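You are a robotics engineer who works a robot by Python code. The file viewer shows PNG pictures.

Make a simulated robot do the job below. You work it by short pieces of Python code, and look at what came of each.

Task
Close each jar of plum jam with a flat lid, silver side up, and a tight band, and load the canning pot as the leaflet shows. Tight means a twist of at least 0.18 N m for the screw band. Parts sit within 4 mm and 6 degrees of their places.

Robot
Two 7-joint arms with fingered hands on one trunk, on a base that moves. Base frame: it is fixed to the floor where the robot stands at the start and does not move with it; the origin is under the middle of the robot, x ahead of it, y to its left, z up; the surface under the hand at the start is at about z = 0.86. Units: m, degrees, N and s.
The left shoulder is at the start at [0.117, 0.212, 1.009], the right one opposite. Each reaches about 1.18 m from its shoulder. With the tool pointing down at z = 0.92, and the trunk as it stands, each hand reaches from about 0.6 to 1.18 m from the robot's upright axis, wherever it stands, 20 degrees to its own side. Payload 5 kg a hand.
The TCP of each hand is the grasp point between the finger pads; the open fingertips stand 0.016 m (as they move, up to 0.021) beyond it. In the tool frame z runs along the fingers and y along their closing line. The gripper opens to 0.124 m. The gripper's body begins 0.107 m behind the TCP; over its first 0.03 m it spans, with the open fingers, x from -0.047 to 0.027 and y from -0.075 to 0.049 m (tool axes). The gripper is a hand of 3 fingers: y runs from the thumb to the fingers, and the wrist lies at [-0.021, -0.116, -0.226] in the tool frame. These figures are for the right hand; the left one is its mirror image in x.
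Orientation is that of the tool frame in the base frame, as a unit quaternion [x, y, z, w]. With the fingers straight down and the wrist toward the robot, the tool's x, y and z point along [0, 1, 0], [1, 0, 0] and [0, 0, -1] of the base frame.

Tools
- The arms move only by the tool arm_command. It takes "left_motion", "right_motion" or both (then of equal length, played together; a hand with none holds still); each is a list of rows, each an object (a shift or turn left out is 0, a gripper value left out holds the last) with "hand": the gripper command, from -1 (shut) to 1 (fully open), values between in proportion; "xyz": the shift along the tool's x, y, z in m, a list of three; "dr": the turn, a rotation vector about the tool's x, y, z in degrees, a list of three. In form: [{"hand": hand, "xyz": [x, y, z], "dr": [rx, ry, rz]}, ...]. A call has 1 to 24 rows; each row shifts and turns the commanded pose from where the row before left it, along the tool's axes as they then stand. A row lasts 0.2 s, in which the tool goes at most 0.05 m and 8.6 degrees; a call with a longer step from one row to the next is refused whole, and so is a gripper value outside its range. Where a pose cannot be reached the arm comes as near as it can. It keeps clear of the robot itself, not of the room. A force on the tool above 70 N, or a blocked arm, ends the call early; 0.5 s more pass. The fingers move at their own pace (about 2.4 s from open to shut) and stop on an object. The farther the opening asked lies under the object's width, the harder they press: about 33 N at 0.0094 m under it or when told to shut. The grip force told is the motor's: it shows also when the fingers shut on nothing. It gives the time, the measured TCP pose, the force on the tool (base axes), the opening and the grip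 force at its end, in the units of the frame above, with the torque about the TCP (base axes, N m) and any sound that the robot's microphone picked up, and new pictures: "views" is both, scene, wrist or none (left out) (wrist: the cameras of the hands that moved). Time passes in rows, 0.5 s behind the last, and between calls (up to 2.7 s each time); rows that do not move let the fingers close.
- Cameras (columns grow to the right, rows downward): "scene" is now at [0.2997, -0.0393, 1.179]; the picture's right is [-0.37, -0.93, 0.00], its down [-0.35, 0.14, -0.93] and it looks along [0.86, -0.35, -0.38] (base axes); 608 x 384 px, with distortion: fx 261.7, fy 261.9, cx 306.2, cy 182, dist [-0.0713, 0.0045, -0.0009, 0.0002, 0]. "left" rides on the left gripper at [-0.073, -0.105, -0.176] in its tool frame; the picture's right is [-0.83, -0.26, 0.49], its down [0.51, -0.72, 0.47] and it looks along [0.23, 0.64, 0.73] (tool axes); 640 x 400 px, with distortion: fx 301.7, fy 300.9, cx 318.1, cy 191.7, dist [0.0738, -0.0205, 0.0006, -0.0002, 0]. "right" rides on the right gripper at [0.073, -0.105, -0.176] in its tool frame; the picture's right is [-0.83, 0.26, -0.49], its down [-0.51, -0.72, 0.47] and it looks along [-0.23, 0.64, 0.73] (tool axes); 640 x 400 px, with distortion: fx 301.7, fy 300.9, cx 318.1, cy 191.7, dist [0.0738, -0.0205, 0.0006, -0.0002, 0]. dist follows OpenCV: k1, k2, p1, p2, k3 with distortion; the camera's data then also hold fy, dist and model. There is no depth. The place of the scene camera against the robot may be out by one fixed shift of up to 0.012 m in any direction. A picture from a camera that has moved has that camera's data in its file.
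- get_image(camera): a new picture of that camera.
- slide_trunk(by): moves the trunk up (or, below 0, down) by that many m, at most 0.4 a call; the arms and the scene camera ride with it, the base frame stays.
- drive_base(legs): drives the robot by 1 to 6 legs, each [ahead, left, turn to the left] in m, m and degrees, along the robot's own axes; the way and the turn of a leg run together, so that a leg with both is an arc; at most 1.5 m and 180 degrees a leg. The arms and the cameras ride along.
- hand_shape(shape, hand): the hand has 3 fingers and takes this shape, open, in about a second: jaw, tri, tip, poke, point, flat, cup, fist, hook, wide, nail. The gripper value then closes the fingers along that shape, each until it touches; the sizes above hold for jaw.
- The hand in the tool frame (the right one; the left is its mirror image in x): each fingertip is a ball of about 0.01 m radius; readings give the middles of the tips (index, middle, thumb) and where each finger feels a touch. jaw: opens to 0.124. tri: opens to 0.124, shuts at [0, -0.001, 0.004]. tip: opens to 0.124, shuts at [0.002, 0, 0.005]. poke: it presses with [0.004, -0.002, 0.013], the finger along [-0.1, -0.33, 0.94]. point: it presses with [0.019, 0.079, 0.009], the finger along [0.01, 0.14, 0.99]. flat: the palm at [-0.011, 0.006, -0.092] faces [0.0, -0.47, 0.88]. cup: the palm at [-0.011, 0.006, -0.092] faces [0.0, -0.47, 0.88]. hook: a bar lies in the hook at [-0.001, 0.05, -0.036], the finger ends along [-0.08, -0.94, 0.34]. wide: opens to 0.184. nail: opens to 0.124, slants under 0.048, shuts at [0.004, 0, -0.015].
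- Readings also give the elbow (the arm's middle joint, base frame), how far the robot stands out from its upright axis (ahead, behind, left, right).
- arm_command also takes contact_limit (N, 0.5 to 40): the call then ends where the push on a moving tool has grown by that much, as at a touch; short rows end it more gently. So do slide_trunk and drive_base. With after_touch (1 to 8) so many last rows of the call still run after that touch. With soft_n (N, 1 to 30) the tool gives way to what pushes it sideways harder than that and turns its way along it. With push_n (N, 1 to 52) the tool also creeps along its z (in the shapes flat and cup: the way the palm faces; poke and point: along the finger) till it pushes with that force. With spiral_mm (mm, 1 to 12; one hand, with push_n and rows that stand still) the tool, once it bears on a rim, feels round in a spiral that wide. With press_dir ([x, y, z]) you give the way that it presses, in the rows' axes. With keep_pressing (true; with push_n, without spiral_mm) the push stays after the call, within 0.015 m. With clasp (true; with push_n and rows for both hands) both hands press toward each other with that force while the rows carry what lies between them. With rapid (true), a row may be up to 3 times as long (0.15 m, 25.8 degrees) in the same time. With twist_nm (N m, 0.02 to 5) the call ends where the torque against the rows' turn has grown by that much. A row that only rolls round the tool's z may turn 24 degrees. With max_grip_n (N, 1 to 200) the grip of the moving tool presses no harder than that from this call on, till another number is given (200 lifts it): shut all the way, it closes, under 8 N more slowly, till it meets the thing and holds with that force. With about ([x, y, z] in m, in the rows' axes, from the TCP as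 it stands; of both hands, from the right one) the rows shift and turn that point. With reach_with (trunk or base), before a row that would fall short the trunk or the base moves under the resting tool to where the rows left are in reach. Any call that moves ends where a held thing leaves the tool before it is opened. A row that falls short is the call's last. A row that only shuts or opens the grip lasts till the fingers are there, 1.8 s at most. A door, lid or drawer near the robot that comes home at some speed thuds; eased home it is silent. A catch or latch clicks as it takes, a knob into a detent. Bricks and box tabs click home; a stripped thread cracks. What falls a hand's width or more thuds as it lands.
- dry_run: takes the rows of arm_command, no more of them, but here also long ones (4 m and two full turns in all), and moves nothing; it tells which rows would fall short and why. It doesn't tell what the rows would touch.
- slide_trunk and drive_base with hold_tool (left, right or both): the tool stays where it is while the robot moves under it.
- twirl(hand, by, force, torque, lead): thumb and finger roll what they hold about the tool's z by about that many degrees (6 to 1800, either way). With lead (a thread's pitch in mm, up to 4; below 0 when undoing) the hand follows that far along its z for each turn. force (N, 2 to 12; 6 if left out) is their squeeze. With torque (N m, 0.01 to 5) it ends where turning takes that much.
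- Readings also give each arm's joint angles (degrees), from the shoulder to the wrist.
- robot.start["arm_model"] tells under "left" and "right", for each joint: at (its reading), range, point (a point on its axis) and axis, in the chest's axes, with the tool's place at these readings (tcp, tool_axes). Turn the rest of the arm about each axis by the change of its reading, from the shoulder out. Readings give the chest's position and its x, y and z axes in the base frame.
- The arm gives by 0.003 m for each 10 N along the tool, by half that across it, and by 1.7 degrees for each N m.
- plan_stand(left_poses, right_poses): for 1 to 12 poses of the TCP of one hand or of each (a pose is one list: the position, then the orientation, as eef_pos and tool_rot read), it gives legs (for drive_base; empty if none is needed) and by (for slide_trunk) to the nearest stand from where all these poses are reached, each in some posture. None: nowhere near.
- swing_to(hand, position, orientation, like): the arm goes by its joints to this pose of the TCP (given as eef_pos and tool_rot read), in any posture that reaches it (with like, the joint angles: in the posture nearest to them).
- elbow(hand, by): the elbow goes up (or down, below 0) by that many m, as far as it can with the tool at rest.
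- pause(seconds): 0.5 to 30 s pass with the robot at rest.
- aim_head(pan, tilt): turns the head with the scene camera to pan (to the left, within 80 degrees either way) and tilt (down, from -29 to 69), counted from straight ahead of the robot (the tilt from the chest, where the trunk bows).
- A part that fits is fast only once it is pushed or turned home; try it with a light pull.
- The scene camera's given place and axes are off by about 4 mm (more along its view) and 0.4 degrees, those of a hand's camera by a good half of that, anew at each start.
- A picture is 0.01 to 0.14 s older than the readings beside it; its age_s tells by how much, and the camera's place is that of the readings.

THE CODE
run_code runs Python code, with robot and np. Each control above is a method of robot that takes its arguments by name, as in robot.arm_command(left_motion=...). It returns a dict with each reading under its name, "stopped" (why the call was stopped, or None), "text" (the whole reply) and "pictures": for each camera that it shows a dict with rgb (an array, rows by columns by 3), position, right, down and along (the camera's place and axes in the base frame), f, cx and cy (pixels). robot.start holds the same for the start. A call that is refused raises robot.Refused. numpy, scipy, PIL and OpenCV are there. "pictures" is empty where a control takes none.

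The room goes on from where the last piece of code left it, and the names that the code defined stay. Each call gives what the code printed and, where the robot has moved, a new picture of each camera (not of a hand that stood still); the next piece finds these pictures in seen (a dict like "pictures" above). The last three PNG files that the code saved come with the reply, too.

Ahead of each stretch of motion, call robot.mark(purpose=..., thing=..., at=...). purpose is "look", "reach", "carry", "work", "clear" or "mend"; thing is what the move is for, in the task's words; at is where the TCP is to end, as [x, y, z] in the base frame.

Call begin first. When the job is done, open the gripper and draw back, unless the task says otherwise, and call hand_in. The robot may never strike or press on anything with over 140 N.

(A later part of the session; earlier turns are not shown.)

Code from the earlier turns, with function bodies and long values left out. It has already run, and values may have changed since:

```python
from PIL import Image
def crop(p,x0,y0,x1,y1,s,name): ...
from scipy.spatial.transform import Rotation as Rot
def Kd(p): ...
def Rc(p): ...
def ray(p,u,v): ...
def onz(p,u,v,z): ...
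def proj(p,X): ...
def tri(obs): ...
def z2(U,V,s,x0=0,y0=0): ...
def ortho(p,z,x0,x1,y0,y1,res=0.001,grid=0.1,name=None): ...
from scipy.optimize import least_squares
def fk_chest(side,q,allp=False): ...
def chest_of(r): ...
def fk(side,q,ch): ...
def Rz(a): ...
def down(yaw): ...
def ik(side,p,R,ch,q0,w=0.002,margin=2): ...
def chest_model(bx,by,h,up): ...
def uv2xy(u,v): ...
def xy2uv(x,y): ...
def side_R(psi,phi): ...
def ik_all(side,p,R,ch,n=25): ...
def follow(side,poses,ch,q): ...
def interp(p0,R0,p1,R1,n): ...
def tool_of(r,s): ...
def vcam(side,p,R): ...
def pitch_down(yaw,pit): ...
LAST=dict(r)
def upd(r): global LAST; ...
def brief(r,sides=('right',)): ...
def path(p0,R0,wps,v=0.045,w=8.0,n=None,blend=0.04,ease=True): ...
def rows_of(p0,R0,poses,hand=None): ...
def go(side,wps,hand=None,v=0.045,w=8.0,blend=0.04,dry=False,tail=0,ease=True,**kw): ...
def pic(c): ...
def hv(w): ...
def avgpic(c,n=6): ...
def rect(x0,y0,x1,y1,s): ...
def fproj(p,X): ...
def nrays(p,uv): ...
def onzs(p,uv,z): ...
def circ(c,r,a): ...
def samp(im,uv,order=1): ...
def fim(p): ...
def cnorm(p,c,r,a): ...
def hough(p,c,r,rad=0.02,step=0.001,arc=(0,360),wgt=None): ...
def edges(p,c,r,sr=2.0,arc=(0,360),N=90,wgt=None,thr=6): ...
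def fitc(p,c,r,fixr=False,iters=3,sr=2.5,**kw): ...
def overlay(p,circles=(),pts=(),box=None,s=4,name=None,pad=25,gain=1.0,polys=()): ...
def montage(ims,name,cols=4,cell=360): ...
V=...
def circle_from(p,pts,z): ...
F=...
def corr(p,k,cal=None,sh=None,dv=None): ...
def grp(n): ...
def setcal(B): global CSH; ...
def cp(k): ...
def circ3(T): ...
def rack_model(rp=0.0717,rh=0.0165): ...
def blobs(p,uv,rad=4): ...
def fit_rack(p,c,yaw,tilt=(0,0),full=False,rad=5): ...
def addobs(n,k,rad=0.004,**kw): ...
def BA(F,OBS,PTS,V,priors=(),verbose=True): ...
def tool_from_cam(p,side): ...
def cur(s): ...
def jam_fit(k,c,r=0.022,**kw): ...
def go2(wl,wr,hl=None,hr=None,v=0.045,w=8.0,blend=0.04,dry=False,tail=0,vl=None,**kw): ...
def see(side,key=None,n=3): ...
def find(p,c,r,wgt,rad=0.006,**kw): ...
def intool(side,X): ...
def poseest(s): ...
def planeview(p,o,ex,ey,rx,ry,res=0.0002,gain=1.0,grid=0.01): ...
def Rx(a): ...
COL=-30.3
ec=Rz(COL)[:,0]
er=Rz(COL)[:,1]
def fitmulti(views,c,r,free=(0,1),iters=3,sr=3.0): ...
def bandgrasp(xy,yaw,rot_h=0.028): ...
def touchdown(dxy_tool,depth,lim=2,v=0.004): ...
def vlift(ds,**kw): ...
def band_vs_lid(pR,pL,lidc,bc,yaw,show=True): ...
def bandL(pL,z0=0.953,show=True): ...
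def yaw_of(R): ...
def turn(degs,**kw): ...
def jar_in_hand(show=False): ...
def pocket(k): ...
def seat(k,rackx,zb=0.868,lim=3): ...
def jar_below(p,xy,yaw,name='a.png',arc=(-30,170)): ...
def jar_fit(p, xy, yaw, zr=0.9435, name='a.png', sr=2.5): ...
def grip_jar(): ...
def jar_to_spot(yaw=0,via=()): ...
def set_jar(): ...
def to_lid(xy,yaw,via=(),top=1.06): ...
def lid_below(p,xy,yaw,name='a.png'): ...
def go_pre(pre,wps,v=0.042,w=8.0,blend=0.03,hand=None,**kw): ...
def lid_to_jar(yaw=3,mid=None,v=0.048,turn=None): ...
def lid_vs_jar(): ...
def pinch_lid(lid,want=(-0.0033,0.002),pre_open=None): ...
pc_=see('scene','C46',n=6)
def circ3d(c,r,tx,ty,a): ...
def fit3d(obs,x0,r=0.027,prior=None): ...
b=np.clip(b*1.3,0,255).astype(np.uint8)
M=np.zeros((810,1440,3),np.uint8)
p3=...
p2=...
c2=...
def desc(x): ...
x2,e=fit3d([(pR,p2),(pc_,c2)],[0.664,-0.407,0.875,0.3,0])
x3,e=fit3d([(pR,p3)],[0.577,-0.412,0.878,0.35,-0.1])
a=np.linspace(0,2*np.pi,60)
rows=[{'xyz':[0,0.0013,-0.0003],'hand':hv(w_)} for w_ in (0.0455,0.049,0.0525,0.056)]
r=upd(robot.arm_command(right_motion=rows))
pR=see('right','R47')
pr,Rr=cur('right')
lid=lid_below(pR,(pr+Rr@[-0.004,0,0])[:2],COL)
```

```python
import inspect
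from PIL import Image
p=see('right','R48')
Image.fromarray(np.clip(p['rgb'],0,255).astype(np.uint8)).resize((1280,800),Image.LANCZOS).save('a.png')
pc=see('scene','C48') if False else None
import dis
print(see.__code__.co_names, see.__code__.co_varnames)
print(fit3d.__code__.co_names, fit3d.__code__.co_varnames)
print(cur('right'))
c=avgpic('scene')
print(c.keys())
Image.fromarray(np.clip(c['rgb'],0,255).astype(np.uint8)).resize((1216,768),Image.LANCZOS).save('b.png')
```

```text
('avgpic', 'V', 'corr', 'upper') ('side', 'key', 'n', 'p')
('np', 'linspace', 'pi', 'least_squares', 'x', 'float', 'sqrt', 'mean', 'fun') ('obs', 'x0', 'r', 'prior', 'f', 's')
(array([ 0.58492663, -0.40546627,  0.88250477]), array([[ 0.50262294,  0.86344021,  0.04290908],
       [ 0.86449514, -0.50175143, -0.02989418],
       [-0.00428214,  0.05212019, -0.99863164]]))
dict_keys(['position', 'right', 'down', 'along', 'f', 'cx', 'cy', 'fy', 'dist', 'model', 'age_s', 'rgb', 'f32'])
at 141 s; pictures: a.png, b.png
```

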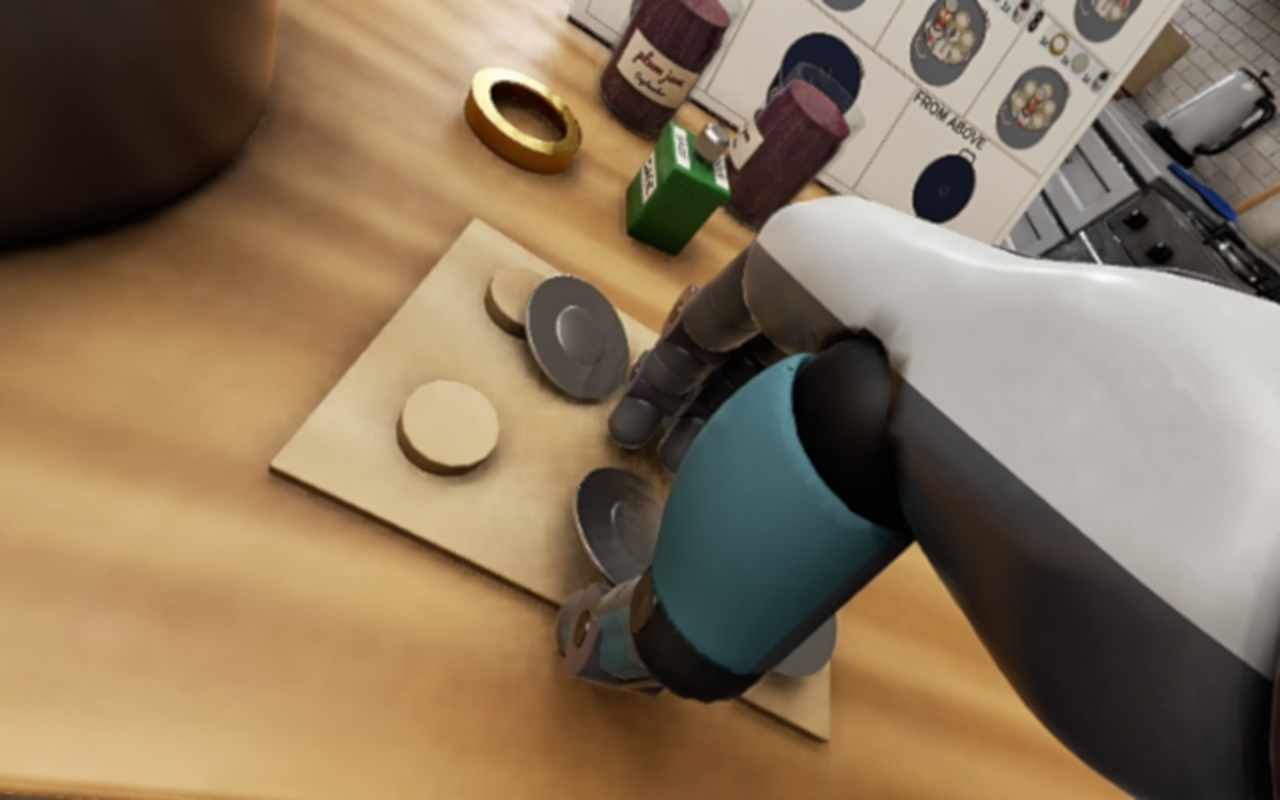

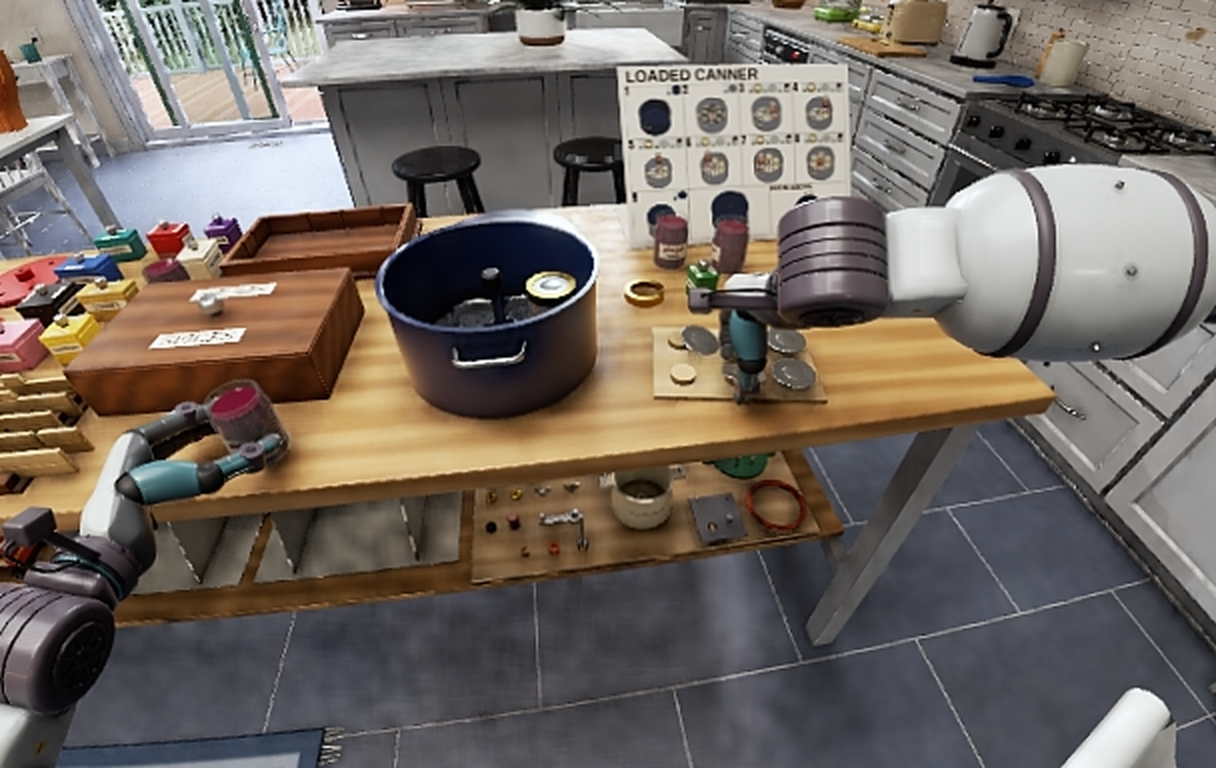

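```python
def zoom(p,x0,y0,x1,y1,s,name,gain=1.0,gamma=1.0):
    im=np.clip(fim(p) if False else p.get('f32',p['rgb']).astype(np.float32),0,255)[y0:y1,x0:x1]
    im=255*(np.clip(im*gain/255,0,1))**gamma
    Image.fromarray(im.astype(np.uint8)).resize(((x1-x0)*s,(y1-y0)*s),Image.BICUBIC).save(name)
V['C48']=c
zoom(V['R48'],250,200,370,330,8,'a.png',1.2,0.75)
zoom(c,320,150,420,210,12,'b.png',1.0,0.9)
```

```text
at 141 s; pictures: a.png, b.png
```

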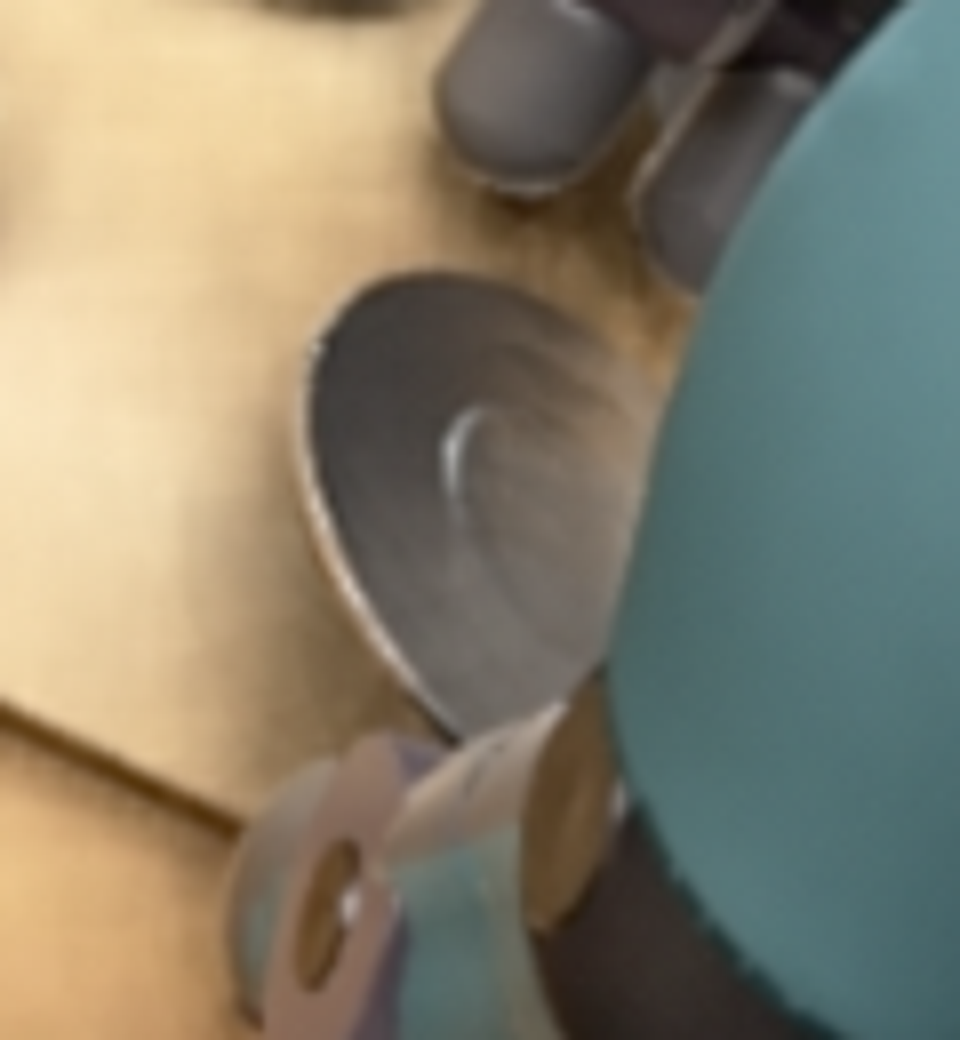

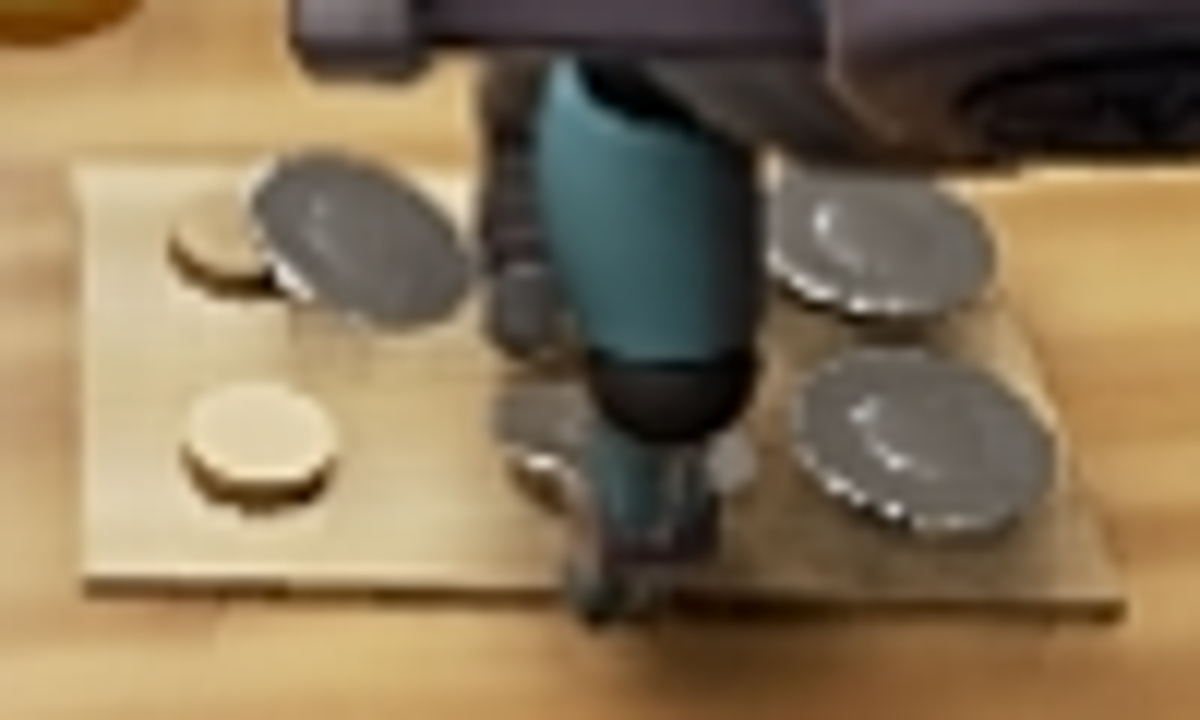

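```python
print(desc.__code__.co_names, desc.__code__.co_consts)
pR=cp('R48'); pC=cp('C48')
ptsR=np.array([z2(U,Vv,8,250,200) for U,Vv in [(455,735),(410,675),(370,615),(335,545),(313,470),(310,400),(322,345),(355,295),(400,272),(450,268),(510,282),(570,315),(625,365)]])
ptsC=np.array([z2(U,Vv,12,320,150) for U,Vv in [(497,410),(515,385),(560,378),(510,445),(545,462),(755,465),(745,440),(730,490)]])
def fitdisc(obs,x0,r=0.027,prior=None):
    a=np.linspace(0,2*np.pi,721)
    def f(x):
        P=circ3d(x[:3],r,x[3],x[4],a); out=[]
        for p,pts in obs:
            uv=fproj(p,P)
            out+=list(np.sqrt(((pts[:,None,:]-uv[None])**2).sum(-1).min(1)+0.01))
        if prior: out+=list(prior(x))
        return np.array(out)
    s=least_squares(f,x0,x_scale=[.001,.001,.001,1,1],diff_step=None)
    return s.x,np.sqrt(np.mean(s.fun**2))
for x0 in ([0.586,-0.408,0.879,0,0],[0.58,-0.415,0.877,10,-10],[0.58,-0.415,0.877,-10,10]):
    x,res=fit3d([(pR,ptsR),(pC,ptsC)],np.array(x0,float)); print(np.round(x,4),res, desc(x))
    x2,res=fit3d([(pR,ptsR)],np.array(x0,float)); print('   R only',np.round(x2,4),res, desc(x2))
print(intool('right',x[:3]))
```

```text
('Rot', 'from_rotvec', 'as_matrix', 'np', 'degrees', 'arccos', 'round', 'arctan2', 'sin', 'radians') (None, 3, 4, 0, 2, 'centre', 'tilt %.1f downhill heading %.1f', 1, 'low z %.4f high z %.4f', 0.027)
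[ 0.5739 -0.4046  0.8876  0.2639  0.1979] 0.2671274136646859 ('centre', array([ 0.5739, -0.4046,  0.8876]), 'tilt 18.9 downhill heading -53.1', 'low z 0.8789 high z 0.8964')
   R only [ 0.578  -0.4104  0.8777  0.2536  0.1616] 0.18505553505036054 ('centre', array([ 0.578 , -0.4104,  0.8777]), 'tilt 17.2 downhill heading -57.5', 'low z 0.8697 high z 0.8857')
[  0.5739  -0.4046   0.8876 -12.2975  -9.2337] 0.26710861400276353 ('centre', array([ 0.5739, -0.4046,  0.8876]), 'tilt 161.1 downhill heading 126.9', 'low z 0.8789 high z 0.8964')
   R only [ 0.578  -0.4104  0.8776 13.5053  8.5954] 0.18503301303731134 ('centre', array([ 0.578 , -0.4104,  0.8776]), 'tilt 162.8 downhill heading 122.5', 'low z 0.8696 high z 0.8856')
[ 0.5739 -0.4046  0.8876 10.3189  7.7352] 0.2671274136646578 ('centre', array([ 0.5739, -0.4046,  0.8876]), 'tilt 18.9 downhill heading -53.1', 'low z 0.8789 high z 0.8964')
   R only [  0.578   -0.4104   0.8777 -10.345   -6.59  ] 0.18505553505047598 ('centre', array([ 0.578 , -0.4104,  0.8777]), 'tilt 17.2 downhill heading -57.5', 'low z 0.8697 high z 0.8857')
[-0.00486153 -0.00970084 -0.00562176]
at 141 s; pictures: none, as the robot has not moved
```

```python
ims=[]
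for k in ['R44','R45','R46','R47']:
    p=V[k]; im=np.clip(p.get('f32',p['rgb']).astype(np.float32),0,255)[200:350,250:400]
    im=255*(np.clip(im*1.15/255,0,1))**0.8
    ims.append(np.array(Image.fromarray(im.astype(np.uint8)).resize((600,600),Image.BICUBIC)))
    print(k,np.round(tool_from_cam(p,'right')[0],4))
Image.fromarray(np.vstack([np.hstack(ims[:2]),np.hstack(ims[2:])])).save('a.png')
r=globals().get('last') or globals().get('LAST')
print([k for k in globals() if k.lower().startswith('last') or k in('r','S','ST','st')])
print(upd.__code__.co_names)
```

```text
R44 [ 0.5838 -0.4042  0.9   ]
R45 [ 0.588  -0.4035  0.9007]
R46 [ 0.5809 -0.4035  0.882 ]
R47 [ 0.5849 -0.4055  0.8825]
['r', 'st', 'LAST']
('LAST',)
at 141 s; pictures: a.png
```

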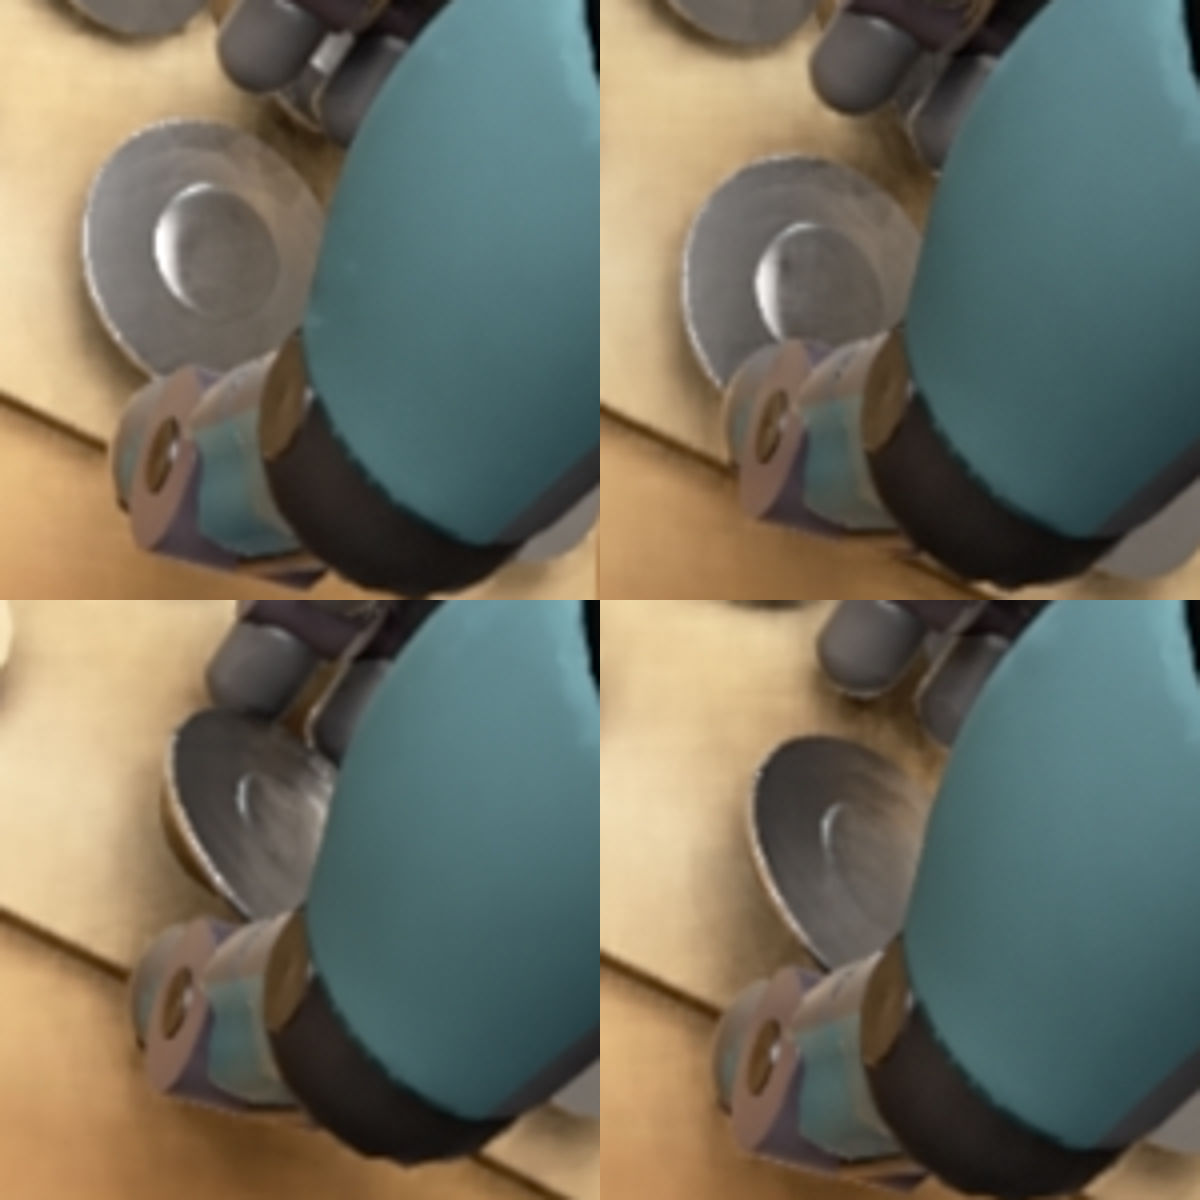

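```python
from scipy.spatial.transform import Rotation as Rot
POST3=np.array([0.586,-0.4083])
def rest_gap(x,post=POST3,th=0.0038):
    Rm=Rot.from_rotvec([x[3],x[4],0]).as_matrix(); n=Rm[:,2]
    a=np.linspace(0,2*np.pi,180)
    P=np.c_[post[0]+.015*np.cos(a),post[1]+.015*np.sin(a),np.full(180,0.8755)]
    d=(P-x[:3])@n; rr=np.linalg.norm((P-x[:3])-d[:,None]*n,axis=1)
    return -(d[rr<0.0265].max()+th)
x,res=fitdisc([(pR,ptsR),(pC,ptsC)],np.array([0.5739,-0.4046,0.8876,0.2639,0.1979]),prior=lambda x:[rest_gap(x)*3000])
print(np.round(x,4),res,desc(x),rest_gap(x))
p0,R0=cur('right')
print('centre in tool',np.round((x[:3]-p0)@R0,4),'post in tool',np.round((np.r_[POST3,.8755]-p0)@R0,4))
P=circ3d(x[:3],0.027,x[3],x[4],np.linspace(0,2*np.pi,360)); T=(P-p0)@R0
print('near edge',np.round(T[T[:,1].argmin()],4),'far',np.round(T[T[:,1].argmax()],4))
print(LAST['text'] if isinstance(LAST,dict) and 'text' in LAST else LAST.keys())
im1=overlay(pR,polys=[P],box=(250,200,370,330),s=7,gain=1.3); im2=overlay(pC,polys=[P],box=(335,160,405,210),s=12)
im1.save('a.png') if hasattr(im1,'save') else Image.fromarray(im1).save('a.png')
im2.save('b.png') if hasattr(im2,'save') else Image.fromarray(im2).save('b.png')
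```

```text
[ 0.5739 -0.4047  0.8876  0.2623  0.1984] 0.283460095372021 ('centre', array([ 0.5739, -0.4047,  0.8876]), 'tilt 18.8 downhill heading -52.9', 'low z 0.8789 high z 0.8963') -1.4912541397939238e-05
centre in tool [-0.0049 -0.0097 -0.0056] post in tool [-0.0019  0.002   0.0071]
near edge [-0.0062 -0.035  -0.0149] far [-0.0038  0.0157  0.0037]
clock: 141.2
left_eef_pos: [0.7423, 0.1302, 0.8939]
left_tool_rot: [0.415, 0.665, -0.331, 0.525]
left_wrist_force: [-0.6, 0.2, 0.0]
left_wrist_torque: [-0.03, 0.03, 0.0]
left_gripper_width: 0.0508
left_gripper_force: 10.0
left_shape: jaw
left_fingertips: [[-0.008, 0.034, 0.0046], [0.0151, 0.0357, 0.0046], [0.0, -0.0387, 0.0044]]
left_touch: [[-0.0081, 0.0262, 0.0048], [0.0153, 0.0265, 0.0031], [-0.0001, -0.0311, 0.0036]]
left_joint angles: [41.3, 37.3, -16.9, 121.4, -150.9, 34.0, -85.8]
left_elbow: [0.1782, 0.4914, 0.7811]
right_eef_pos: [0.5843, -0.4063, 0.8827]
right_tool_rot: [0.867, 0.498, 0.011, 0.024]
right_wrist_force: [-0.8, 0.9, 0.2]
right_wrist_torque: [0.02, 0.0, -0.01]
right_gripper_width: 0.0544
right_gripper_force: 0.1
right_shape: jaw
right_fingertips: [[0.0084, 0.0374, 0.0049], [-0.0164, 0.0373, 0.0051], [-0.0006, -0.0385, 0.0042]]
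right_joint angles: [128.1, 84.3, -104.7, 136.4, -136.6, 80.4, -91.5]
right_elbow: [0.1686, -0.6857, 1.1604]
right joints allow a turn about the tool's z of: [290.0, -50.0]
trunk travel left (down, up): [-0.351, 0.212]
robot x, y, heading: [-0.002, 0.003, 0.0]
stands out: [0.799, 0.284, 0.586, 0.766]
chest position: [0.0688, 0.0001, 1.1686]
chest axes: [[0.8433, 0.0, -0.5374], [0.0, 1.0, 0.0], [0.5374, 0.0, 0.8433]]
head pan, tilt: [-28.0, 40.1]
at 141 s; pictures: a.png, b.png
```

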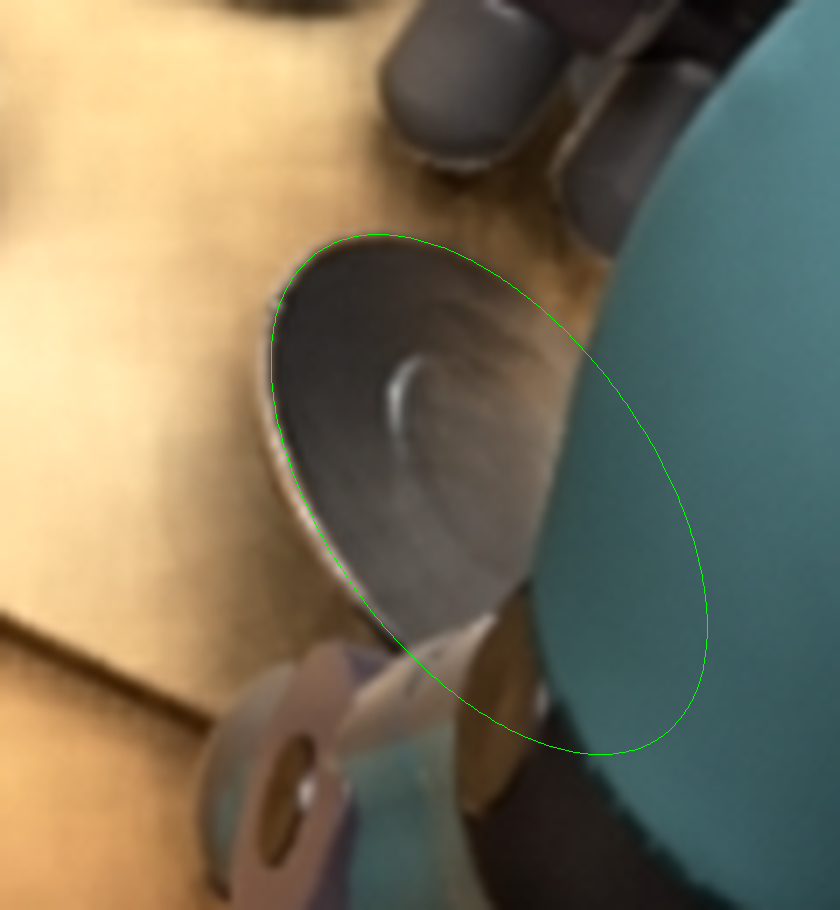

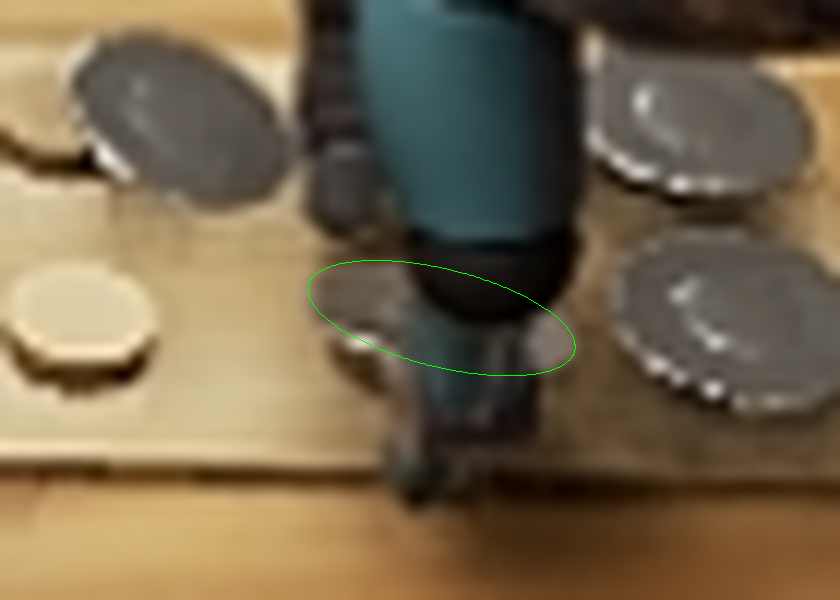

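```python
p0,R0=cur('right')
robot.mark(purpose='mend',thing='flat lid',at=list(map(float,p0+R0@np.array([0.0015,0.0055,0]))))
rows=[{'hand':hv(0.0497),'xyz':[0,0,0]},{'hand':hv(0.045),'xyz':[0.0005,0.0015,0]},{'xyz':[0.0005,0.002,0]},{'xyz':[0.0005,0.002,0]},{'xyz':[0,0,0]}]
r=upd(robot.arm_command(right_motion=rows,max_grip_n=2)); brief(r)
p=see('right','R49'); zoom(V['R49'],250,200,370,330,8,'a.png',1.2,0.75)
c=avgpic('scene'); V['C49']=c; zoom(c,320,150,420,210,12,'b.png',1.0,0.9)
print(cur('right')[0])
```

```text
t 143.1 stopped: None
  right [ 0.5892 -0.4065  0.8837] yaw -30.1 tilt 3.0 F [-0.3, 1.1, 2.3] T [0.07, 0.05, 0.02] w 0.045 gf 1.9
     tips [[0.0089, 0.032, 0.0049], [-0.0149, 0.0326, 0.0057], [-0.0007, -0.033, 0.0047]] q [128.1, 83.9, -104.5, 135.7, -136.2, 80.2, -91.9] elb [0.1718, -0.6812, 1.1582]
  | left_touch: [[-0.0081, 0.0269, 0.0054], [0.0153, 0.0273, 0.0036], [-0.0003, -0.031, 0.0033]]
  | right_touch: [-, -, [0.0052, -0.0372, 0.0155]]
  | right joints allow a turn about the tool's z of: [290.0, -50.0]
[ 0.5893168  -0.40642864  0.88394476]
at 143 s; pictures: scene, right, a.png, b.png
```

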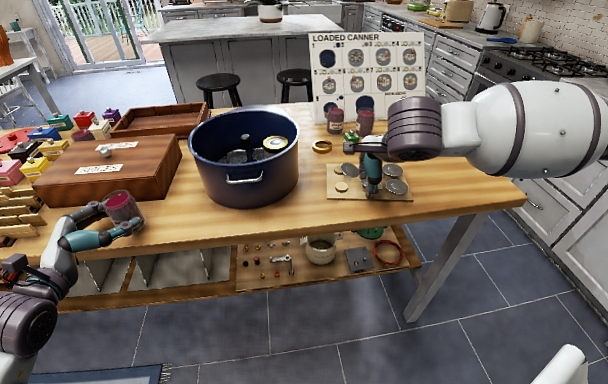

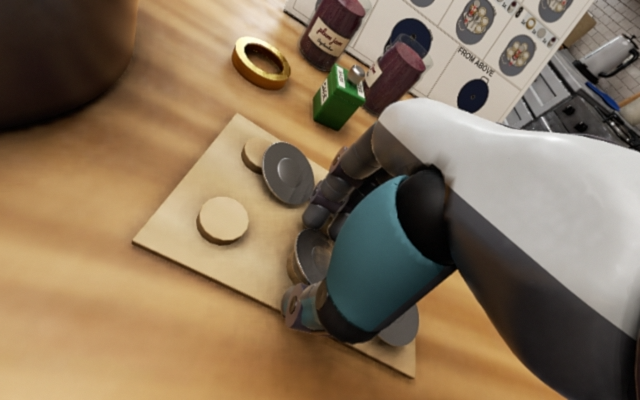

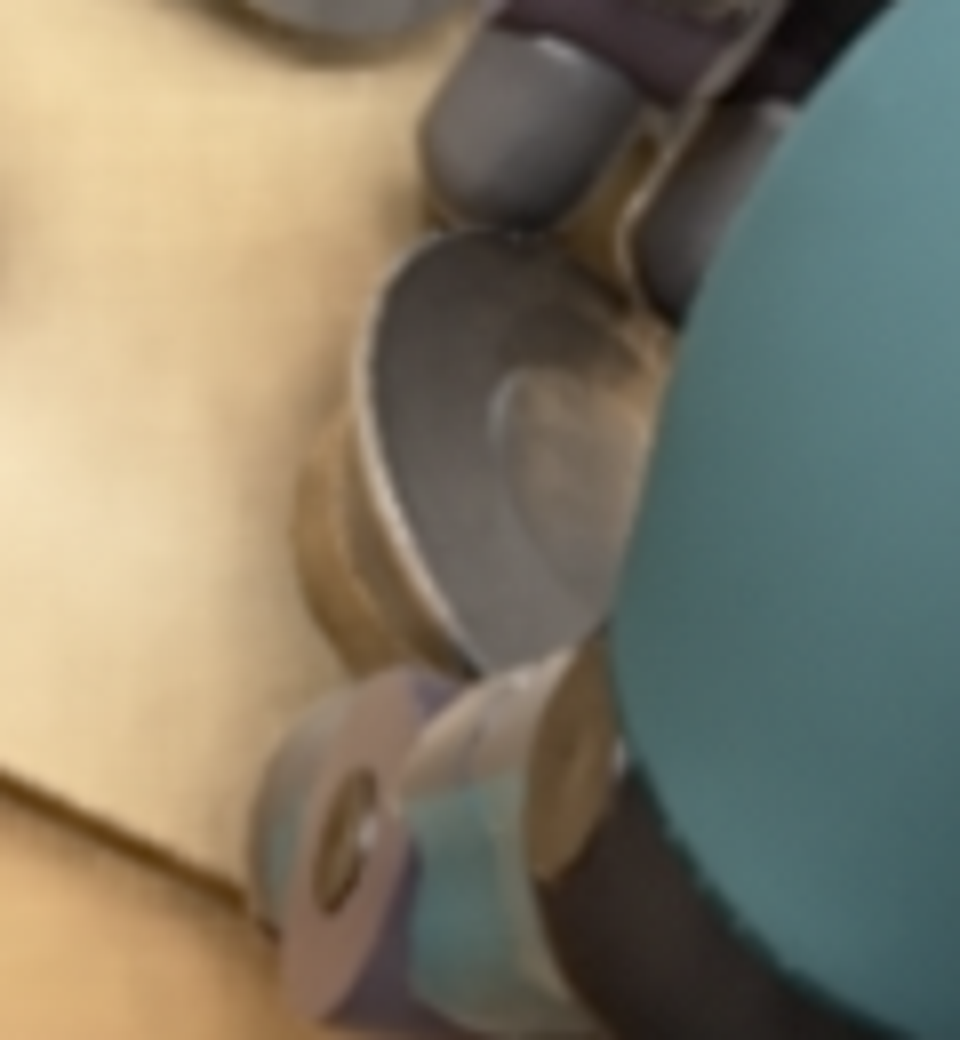

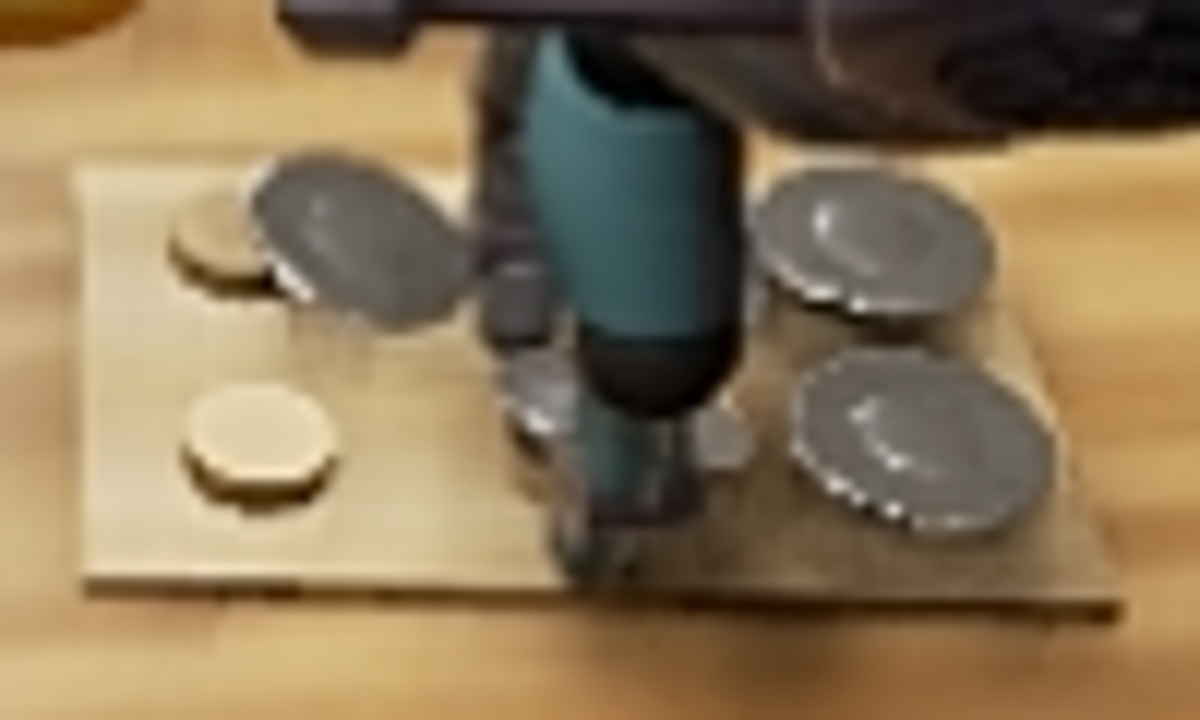

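```python
pR=cp('R49'); pC=cp('C49')
ptsR=np.array([z2(U,Vv,8,250,200) for U,Vv in [(475,660),(440,595),(410,530),(385,460),(372,390),(377,320),(395,270),(430,240),(480,230),(540,240),(600,285)]])
ptsC=np.array([z2(U,Vv,12,320,150) for U,Vv in [(502,375),(520,352),(520,400),(548,418),(752,445),(735,410),(735,468)]])
x,res=fitdisc([(pR,ptsR),(pC,ptsC)],np.array([0.584,-0.408,0.8876,0.2639,0.1979]),prior=lambda x:[rest_gap(x)*1000])
print(np.round(x,4),res,desc(x),rest_gap(x))
p0,R0=cur('right')
print('centre in tool',np.round((x[:3]-p0)@R0,4),'post in tool',np.round((np.r_[POST3,.8755]-p0)@R0,4))
P=circ3d(x[:3],0.027,x[3],x[4],np.linspace(0,2*np.pi,360)); T=(P-p0)@R0
print('near edge',np.round(T[T[:,1].argmin()],4),'far',np.round(T[T[:,1].argmax()],4))
a=np.linspace(0,2*np.pi,100); PP=np.c_[POST3[0]+.015*np.cos(a),POST3[1]+.015*np.sin(a),np.full(100,.8755)]
im1=overlay(pR,polys=[P,PP],box=(250,200,370,330),s=7,gain=1.3); im2=overlay(pC,polys=[P,PP],box=(335,160,405,210),s=12)
def sv(im,n): (im if hasattr(im,'save') else Image.fromarray(im)).save(n)
sv(im1,'a.png'); sv(im2,'b.png')
```

```text
[ 0.5833 -0.4133  0.8838  0.3229  0.1204] 0.40881847421468737 ('centre', array([ 0.5833, -0.4133,  0.8838]), 'tilt 19.7 downhill heading -69.5', 'low z 0.8747 high z 0.8929') 0.0001888814852714217
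centre in tool [-0.009  -0.0018  0.0001] post in tool [-0.0032 -0.0024  0.0084]
near edge [-0.011  -0.0275 -0.008 ] far [-0.0072  0.0239  0.0083]
at 143 s; pictures: a.png, b.png
```

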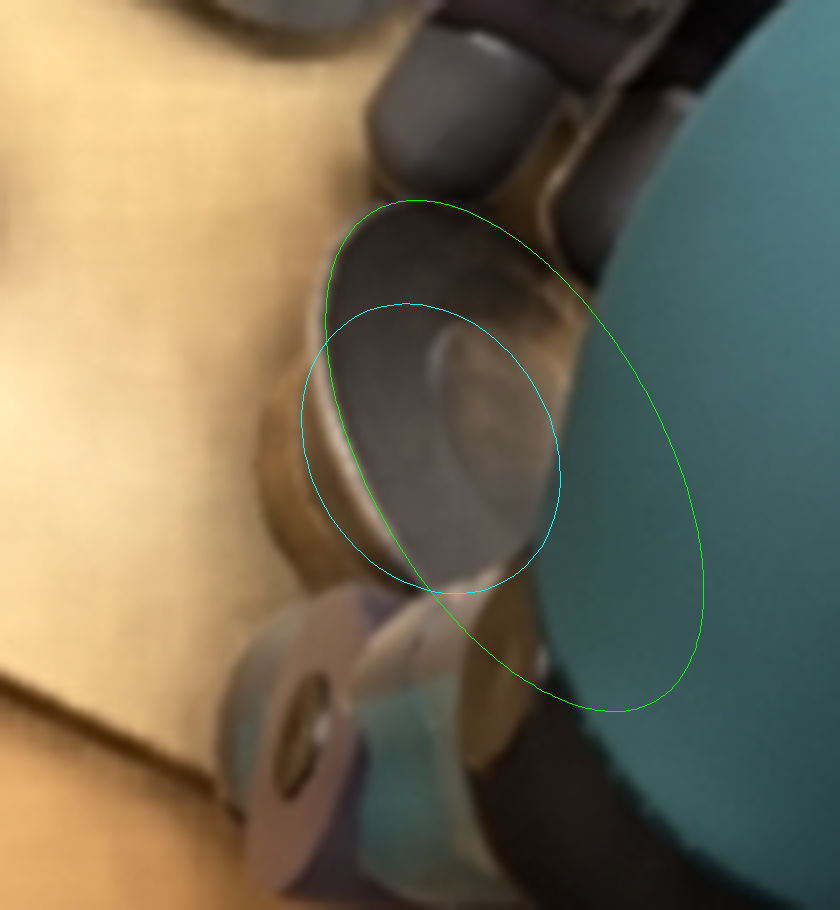

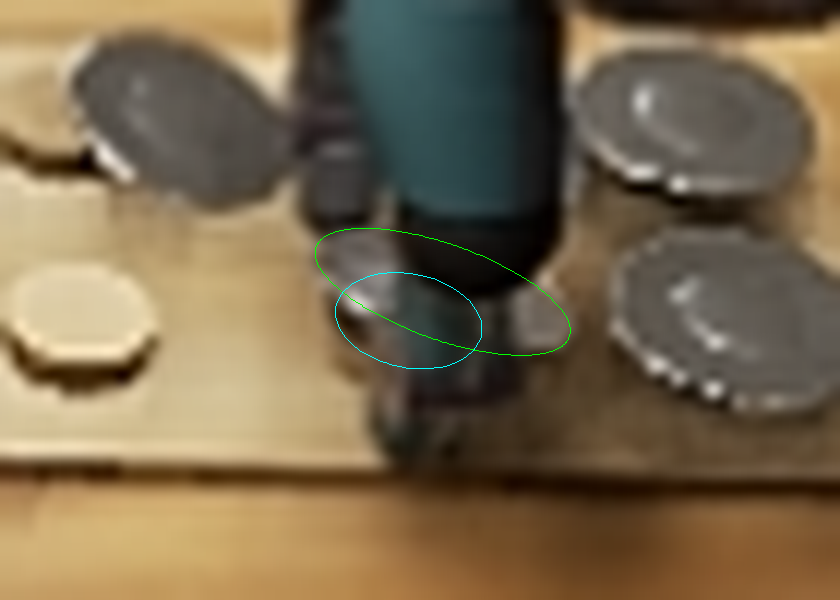

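```python
p0,R0=cur('right')
robot.mark(purpose='mend',thing='flat lid',at=list(map(float,p0+R0@np.array([-0.002,-0.006,0]))))
rows=[{'hand':hv(0.049),'xyz':[0,-0.002,-0.0005]},{'hand':hv(0.0525),'xyz':[0,-0.002,0]},{'hand':hv(0.056),'xyz':[-0.001,-0.001,0]},{'hand':hv(0.0595),'xyz':[-0.001,-0.001,0]},{'xyz':[0,0,0]}]
r=upd(robot.arm_command(right_motion=rows)); brief(r)
p=see('right','R50'); zoom(V['R50'],250,200,370,330,8,'a.png',1.2,0.75)
c=avgpic('scene'); V['C50']=c; zoom(c,320,150,420,210,12,'b.png',1.0,0.9)
print(cur('right')[0])
```

```text
t 144.4 stopped: None
  right [ 0.5833 -0.4064  0.8835] yaw -30.2 tilt 3.0 F [-0.3, -0.4, -0.2] T [0.0, -0.02, -0.01] w 0.0576 gf 0.1
     tips [[0.0079, 0.0389, 0.005], [-0.0156, 0.0396, 0.0041], [0.0005, -0.0406, 0.0032]] q [127.9, 84.5, -104.4, 136.5, -136.5, 80.4, -91.7] elb [0.1685, -0.6856, 1.1586]
  | left_touch: [[-0.008, 0.0269, 0.0043], [0.0147, 0.0277, 0.004], [0.0004, -0.0315, 0.004]]
  | right joints allow a turn about the tool's z of: [290.0, -50.0]
[ 0.58400269 -0.40683524  0.88390177]
at 145 s; pictures: scene, right, a.png, b.png
```

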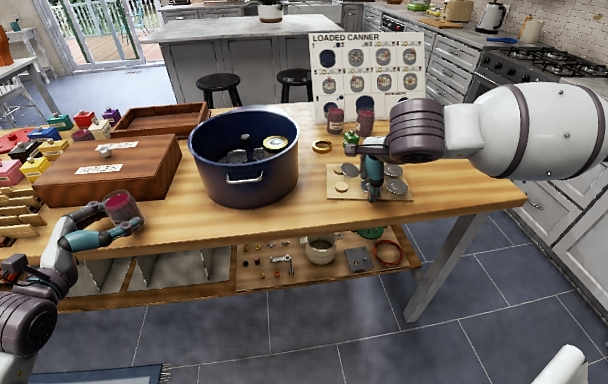

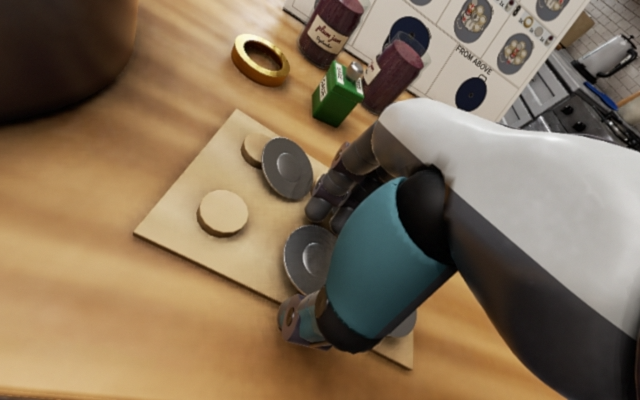

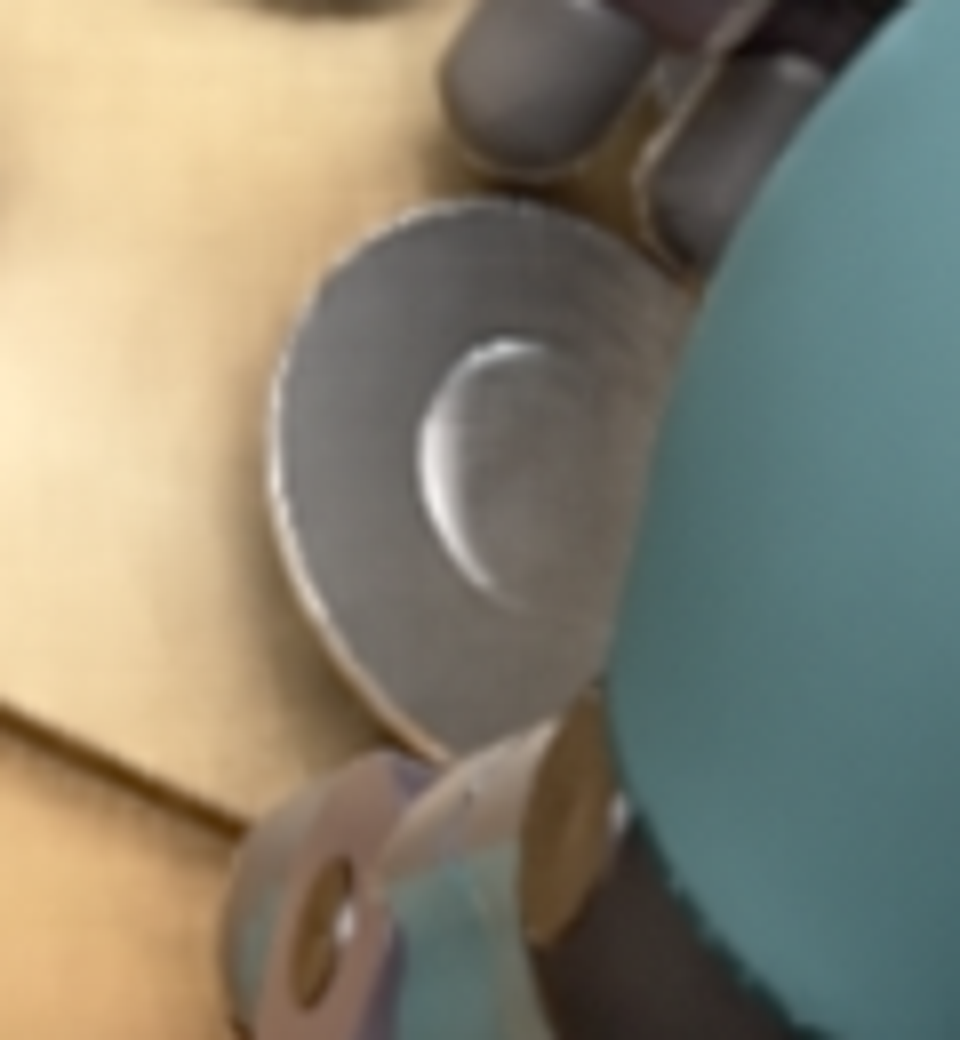

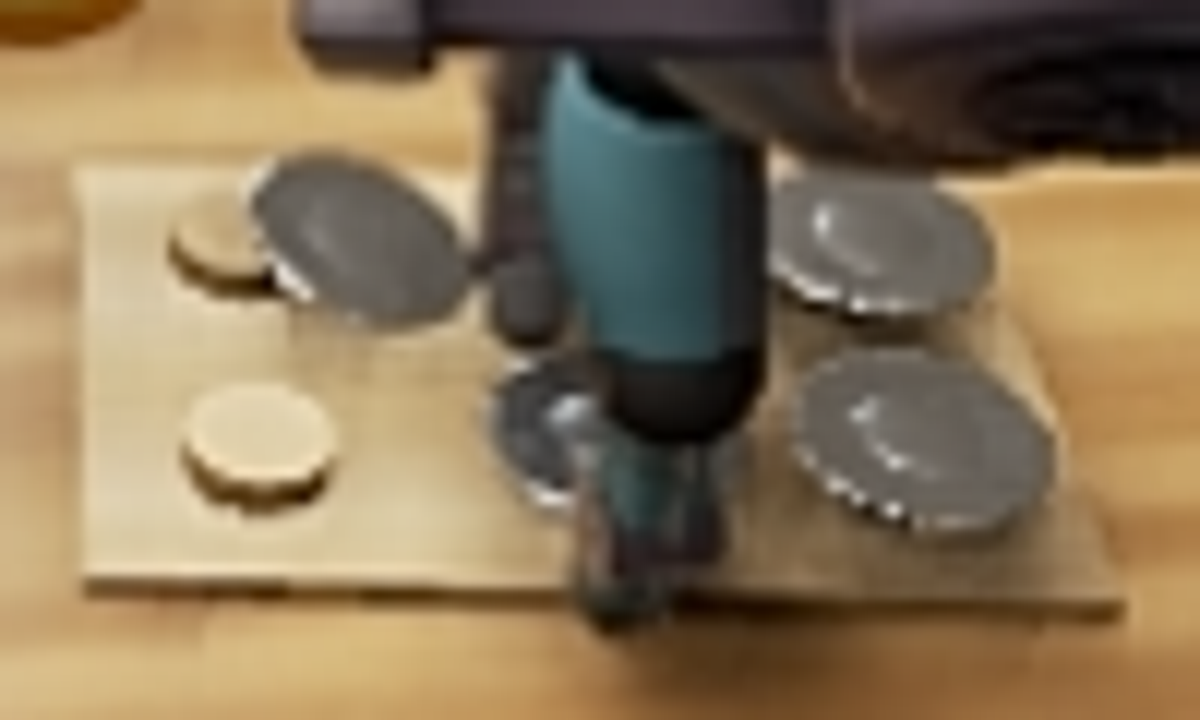

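```python
pR=cp('R50')
ptsR=np.array([z2(U,Vv,8,250,200) for U,Vv in [(440,748),(390,700),(340,635),(300,560),(280,480),(281,400),(303,325),(345,262),(410,218),(480,203),(560,212),(630,248),(680,290)]])
x,res=fitdisc([(pR,ptsR)],np.array([0.585,-0.409,0.8793,0.0,0.0]),prior=lambda x:[(x[2]-0.8793)*3000]); print(np.round(x,4),res,desc(x))
x2,res=fitdisc([(pR,ptsR)],np.array([0.585,-0.409,0.8793,0.0,0.0]),prior=lambda x:[x[3]*300,x[4]*300]); print(np.round(x2,4),res,desc(x2))
try:
    out=lid_below(pR,x[:2],-30.2); print(out)
except Exception as e: print(e)
p0,R0=cur('right'); print('centre in tool',np.round((x[:3]-p0)@R0,4), np.round((x2[:3]-p0)@R0,4))
print([ (w,round(hv(w),3)) for w in (0.042,0.045,0.048,0.0595)])
```

```text
[ 0.5814 -0.4128  0.8793  0.0029 -0.0071] 0.23086867596859995 ('centre', array([ 0.5814, -0.4128,  0.8793]), 'tilt 0.4 downhill heading -158.1', 'low z 0.8791 high z 0.8795')
[ 5.813e-01 -4.126e-01  8.797e-01  0.000e+00 -1.000e-04] 0.2325960465433758 ('centre', array([ 0.5813, -0.4126,  0.8797]), 'tilt 0.0 downhill heading -172.0', 'low z 0.8797 high z 0.8797')
lid [ 0.5816 -0.4131] 0.28 dome [ 0.5816 -0.412 ] 0.25
[ 0.58163809 -0.41306327  0.8793    ]
centre in tool [-0.0064  0.0005  0.0047] [-0.0063  0.0003  0.0043]
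[(0.042, -0.323), (0.045, -0.274), (0.048, -0.226), (0.0595, -0.04)]
at 145 s; pictures: a.png
```

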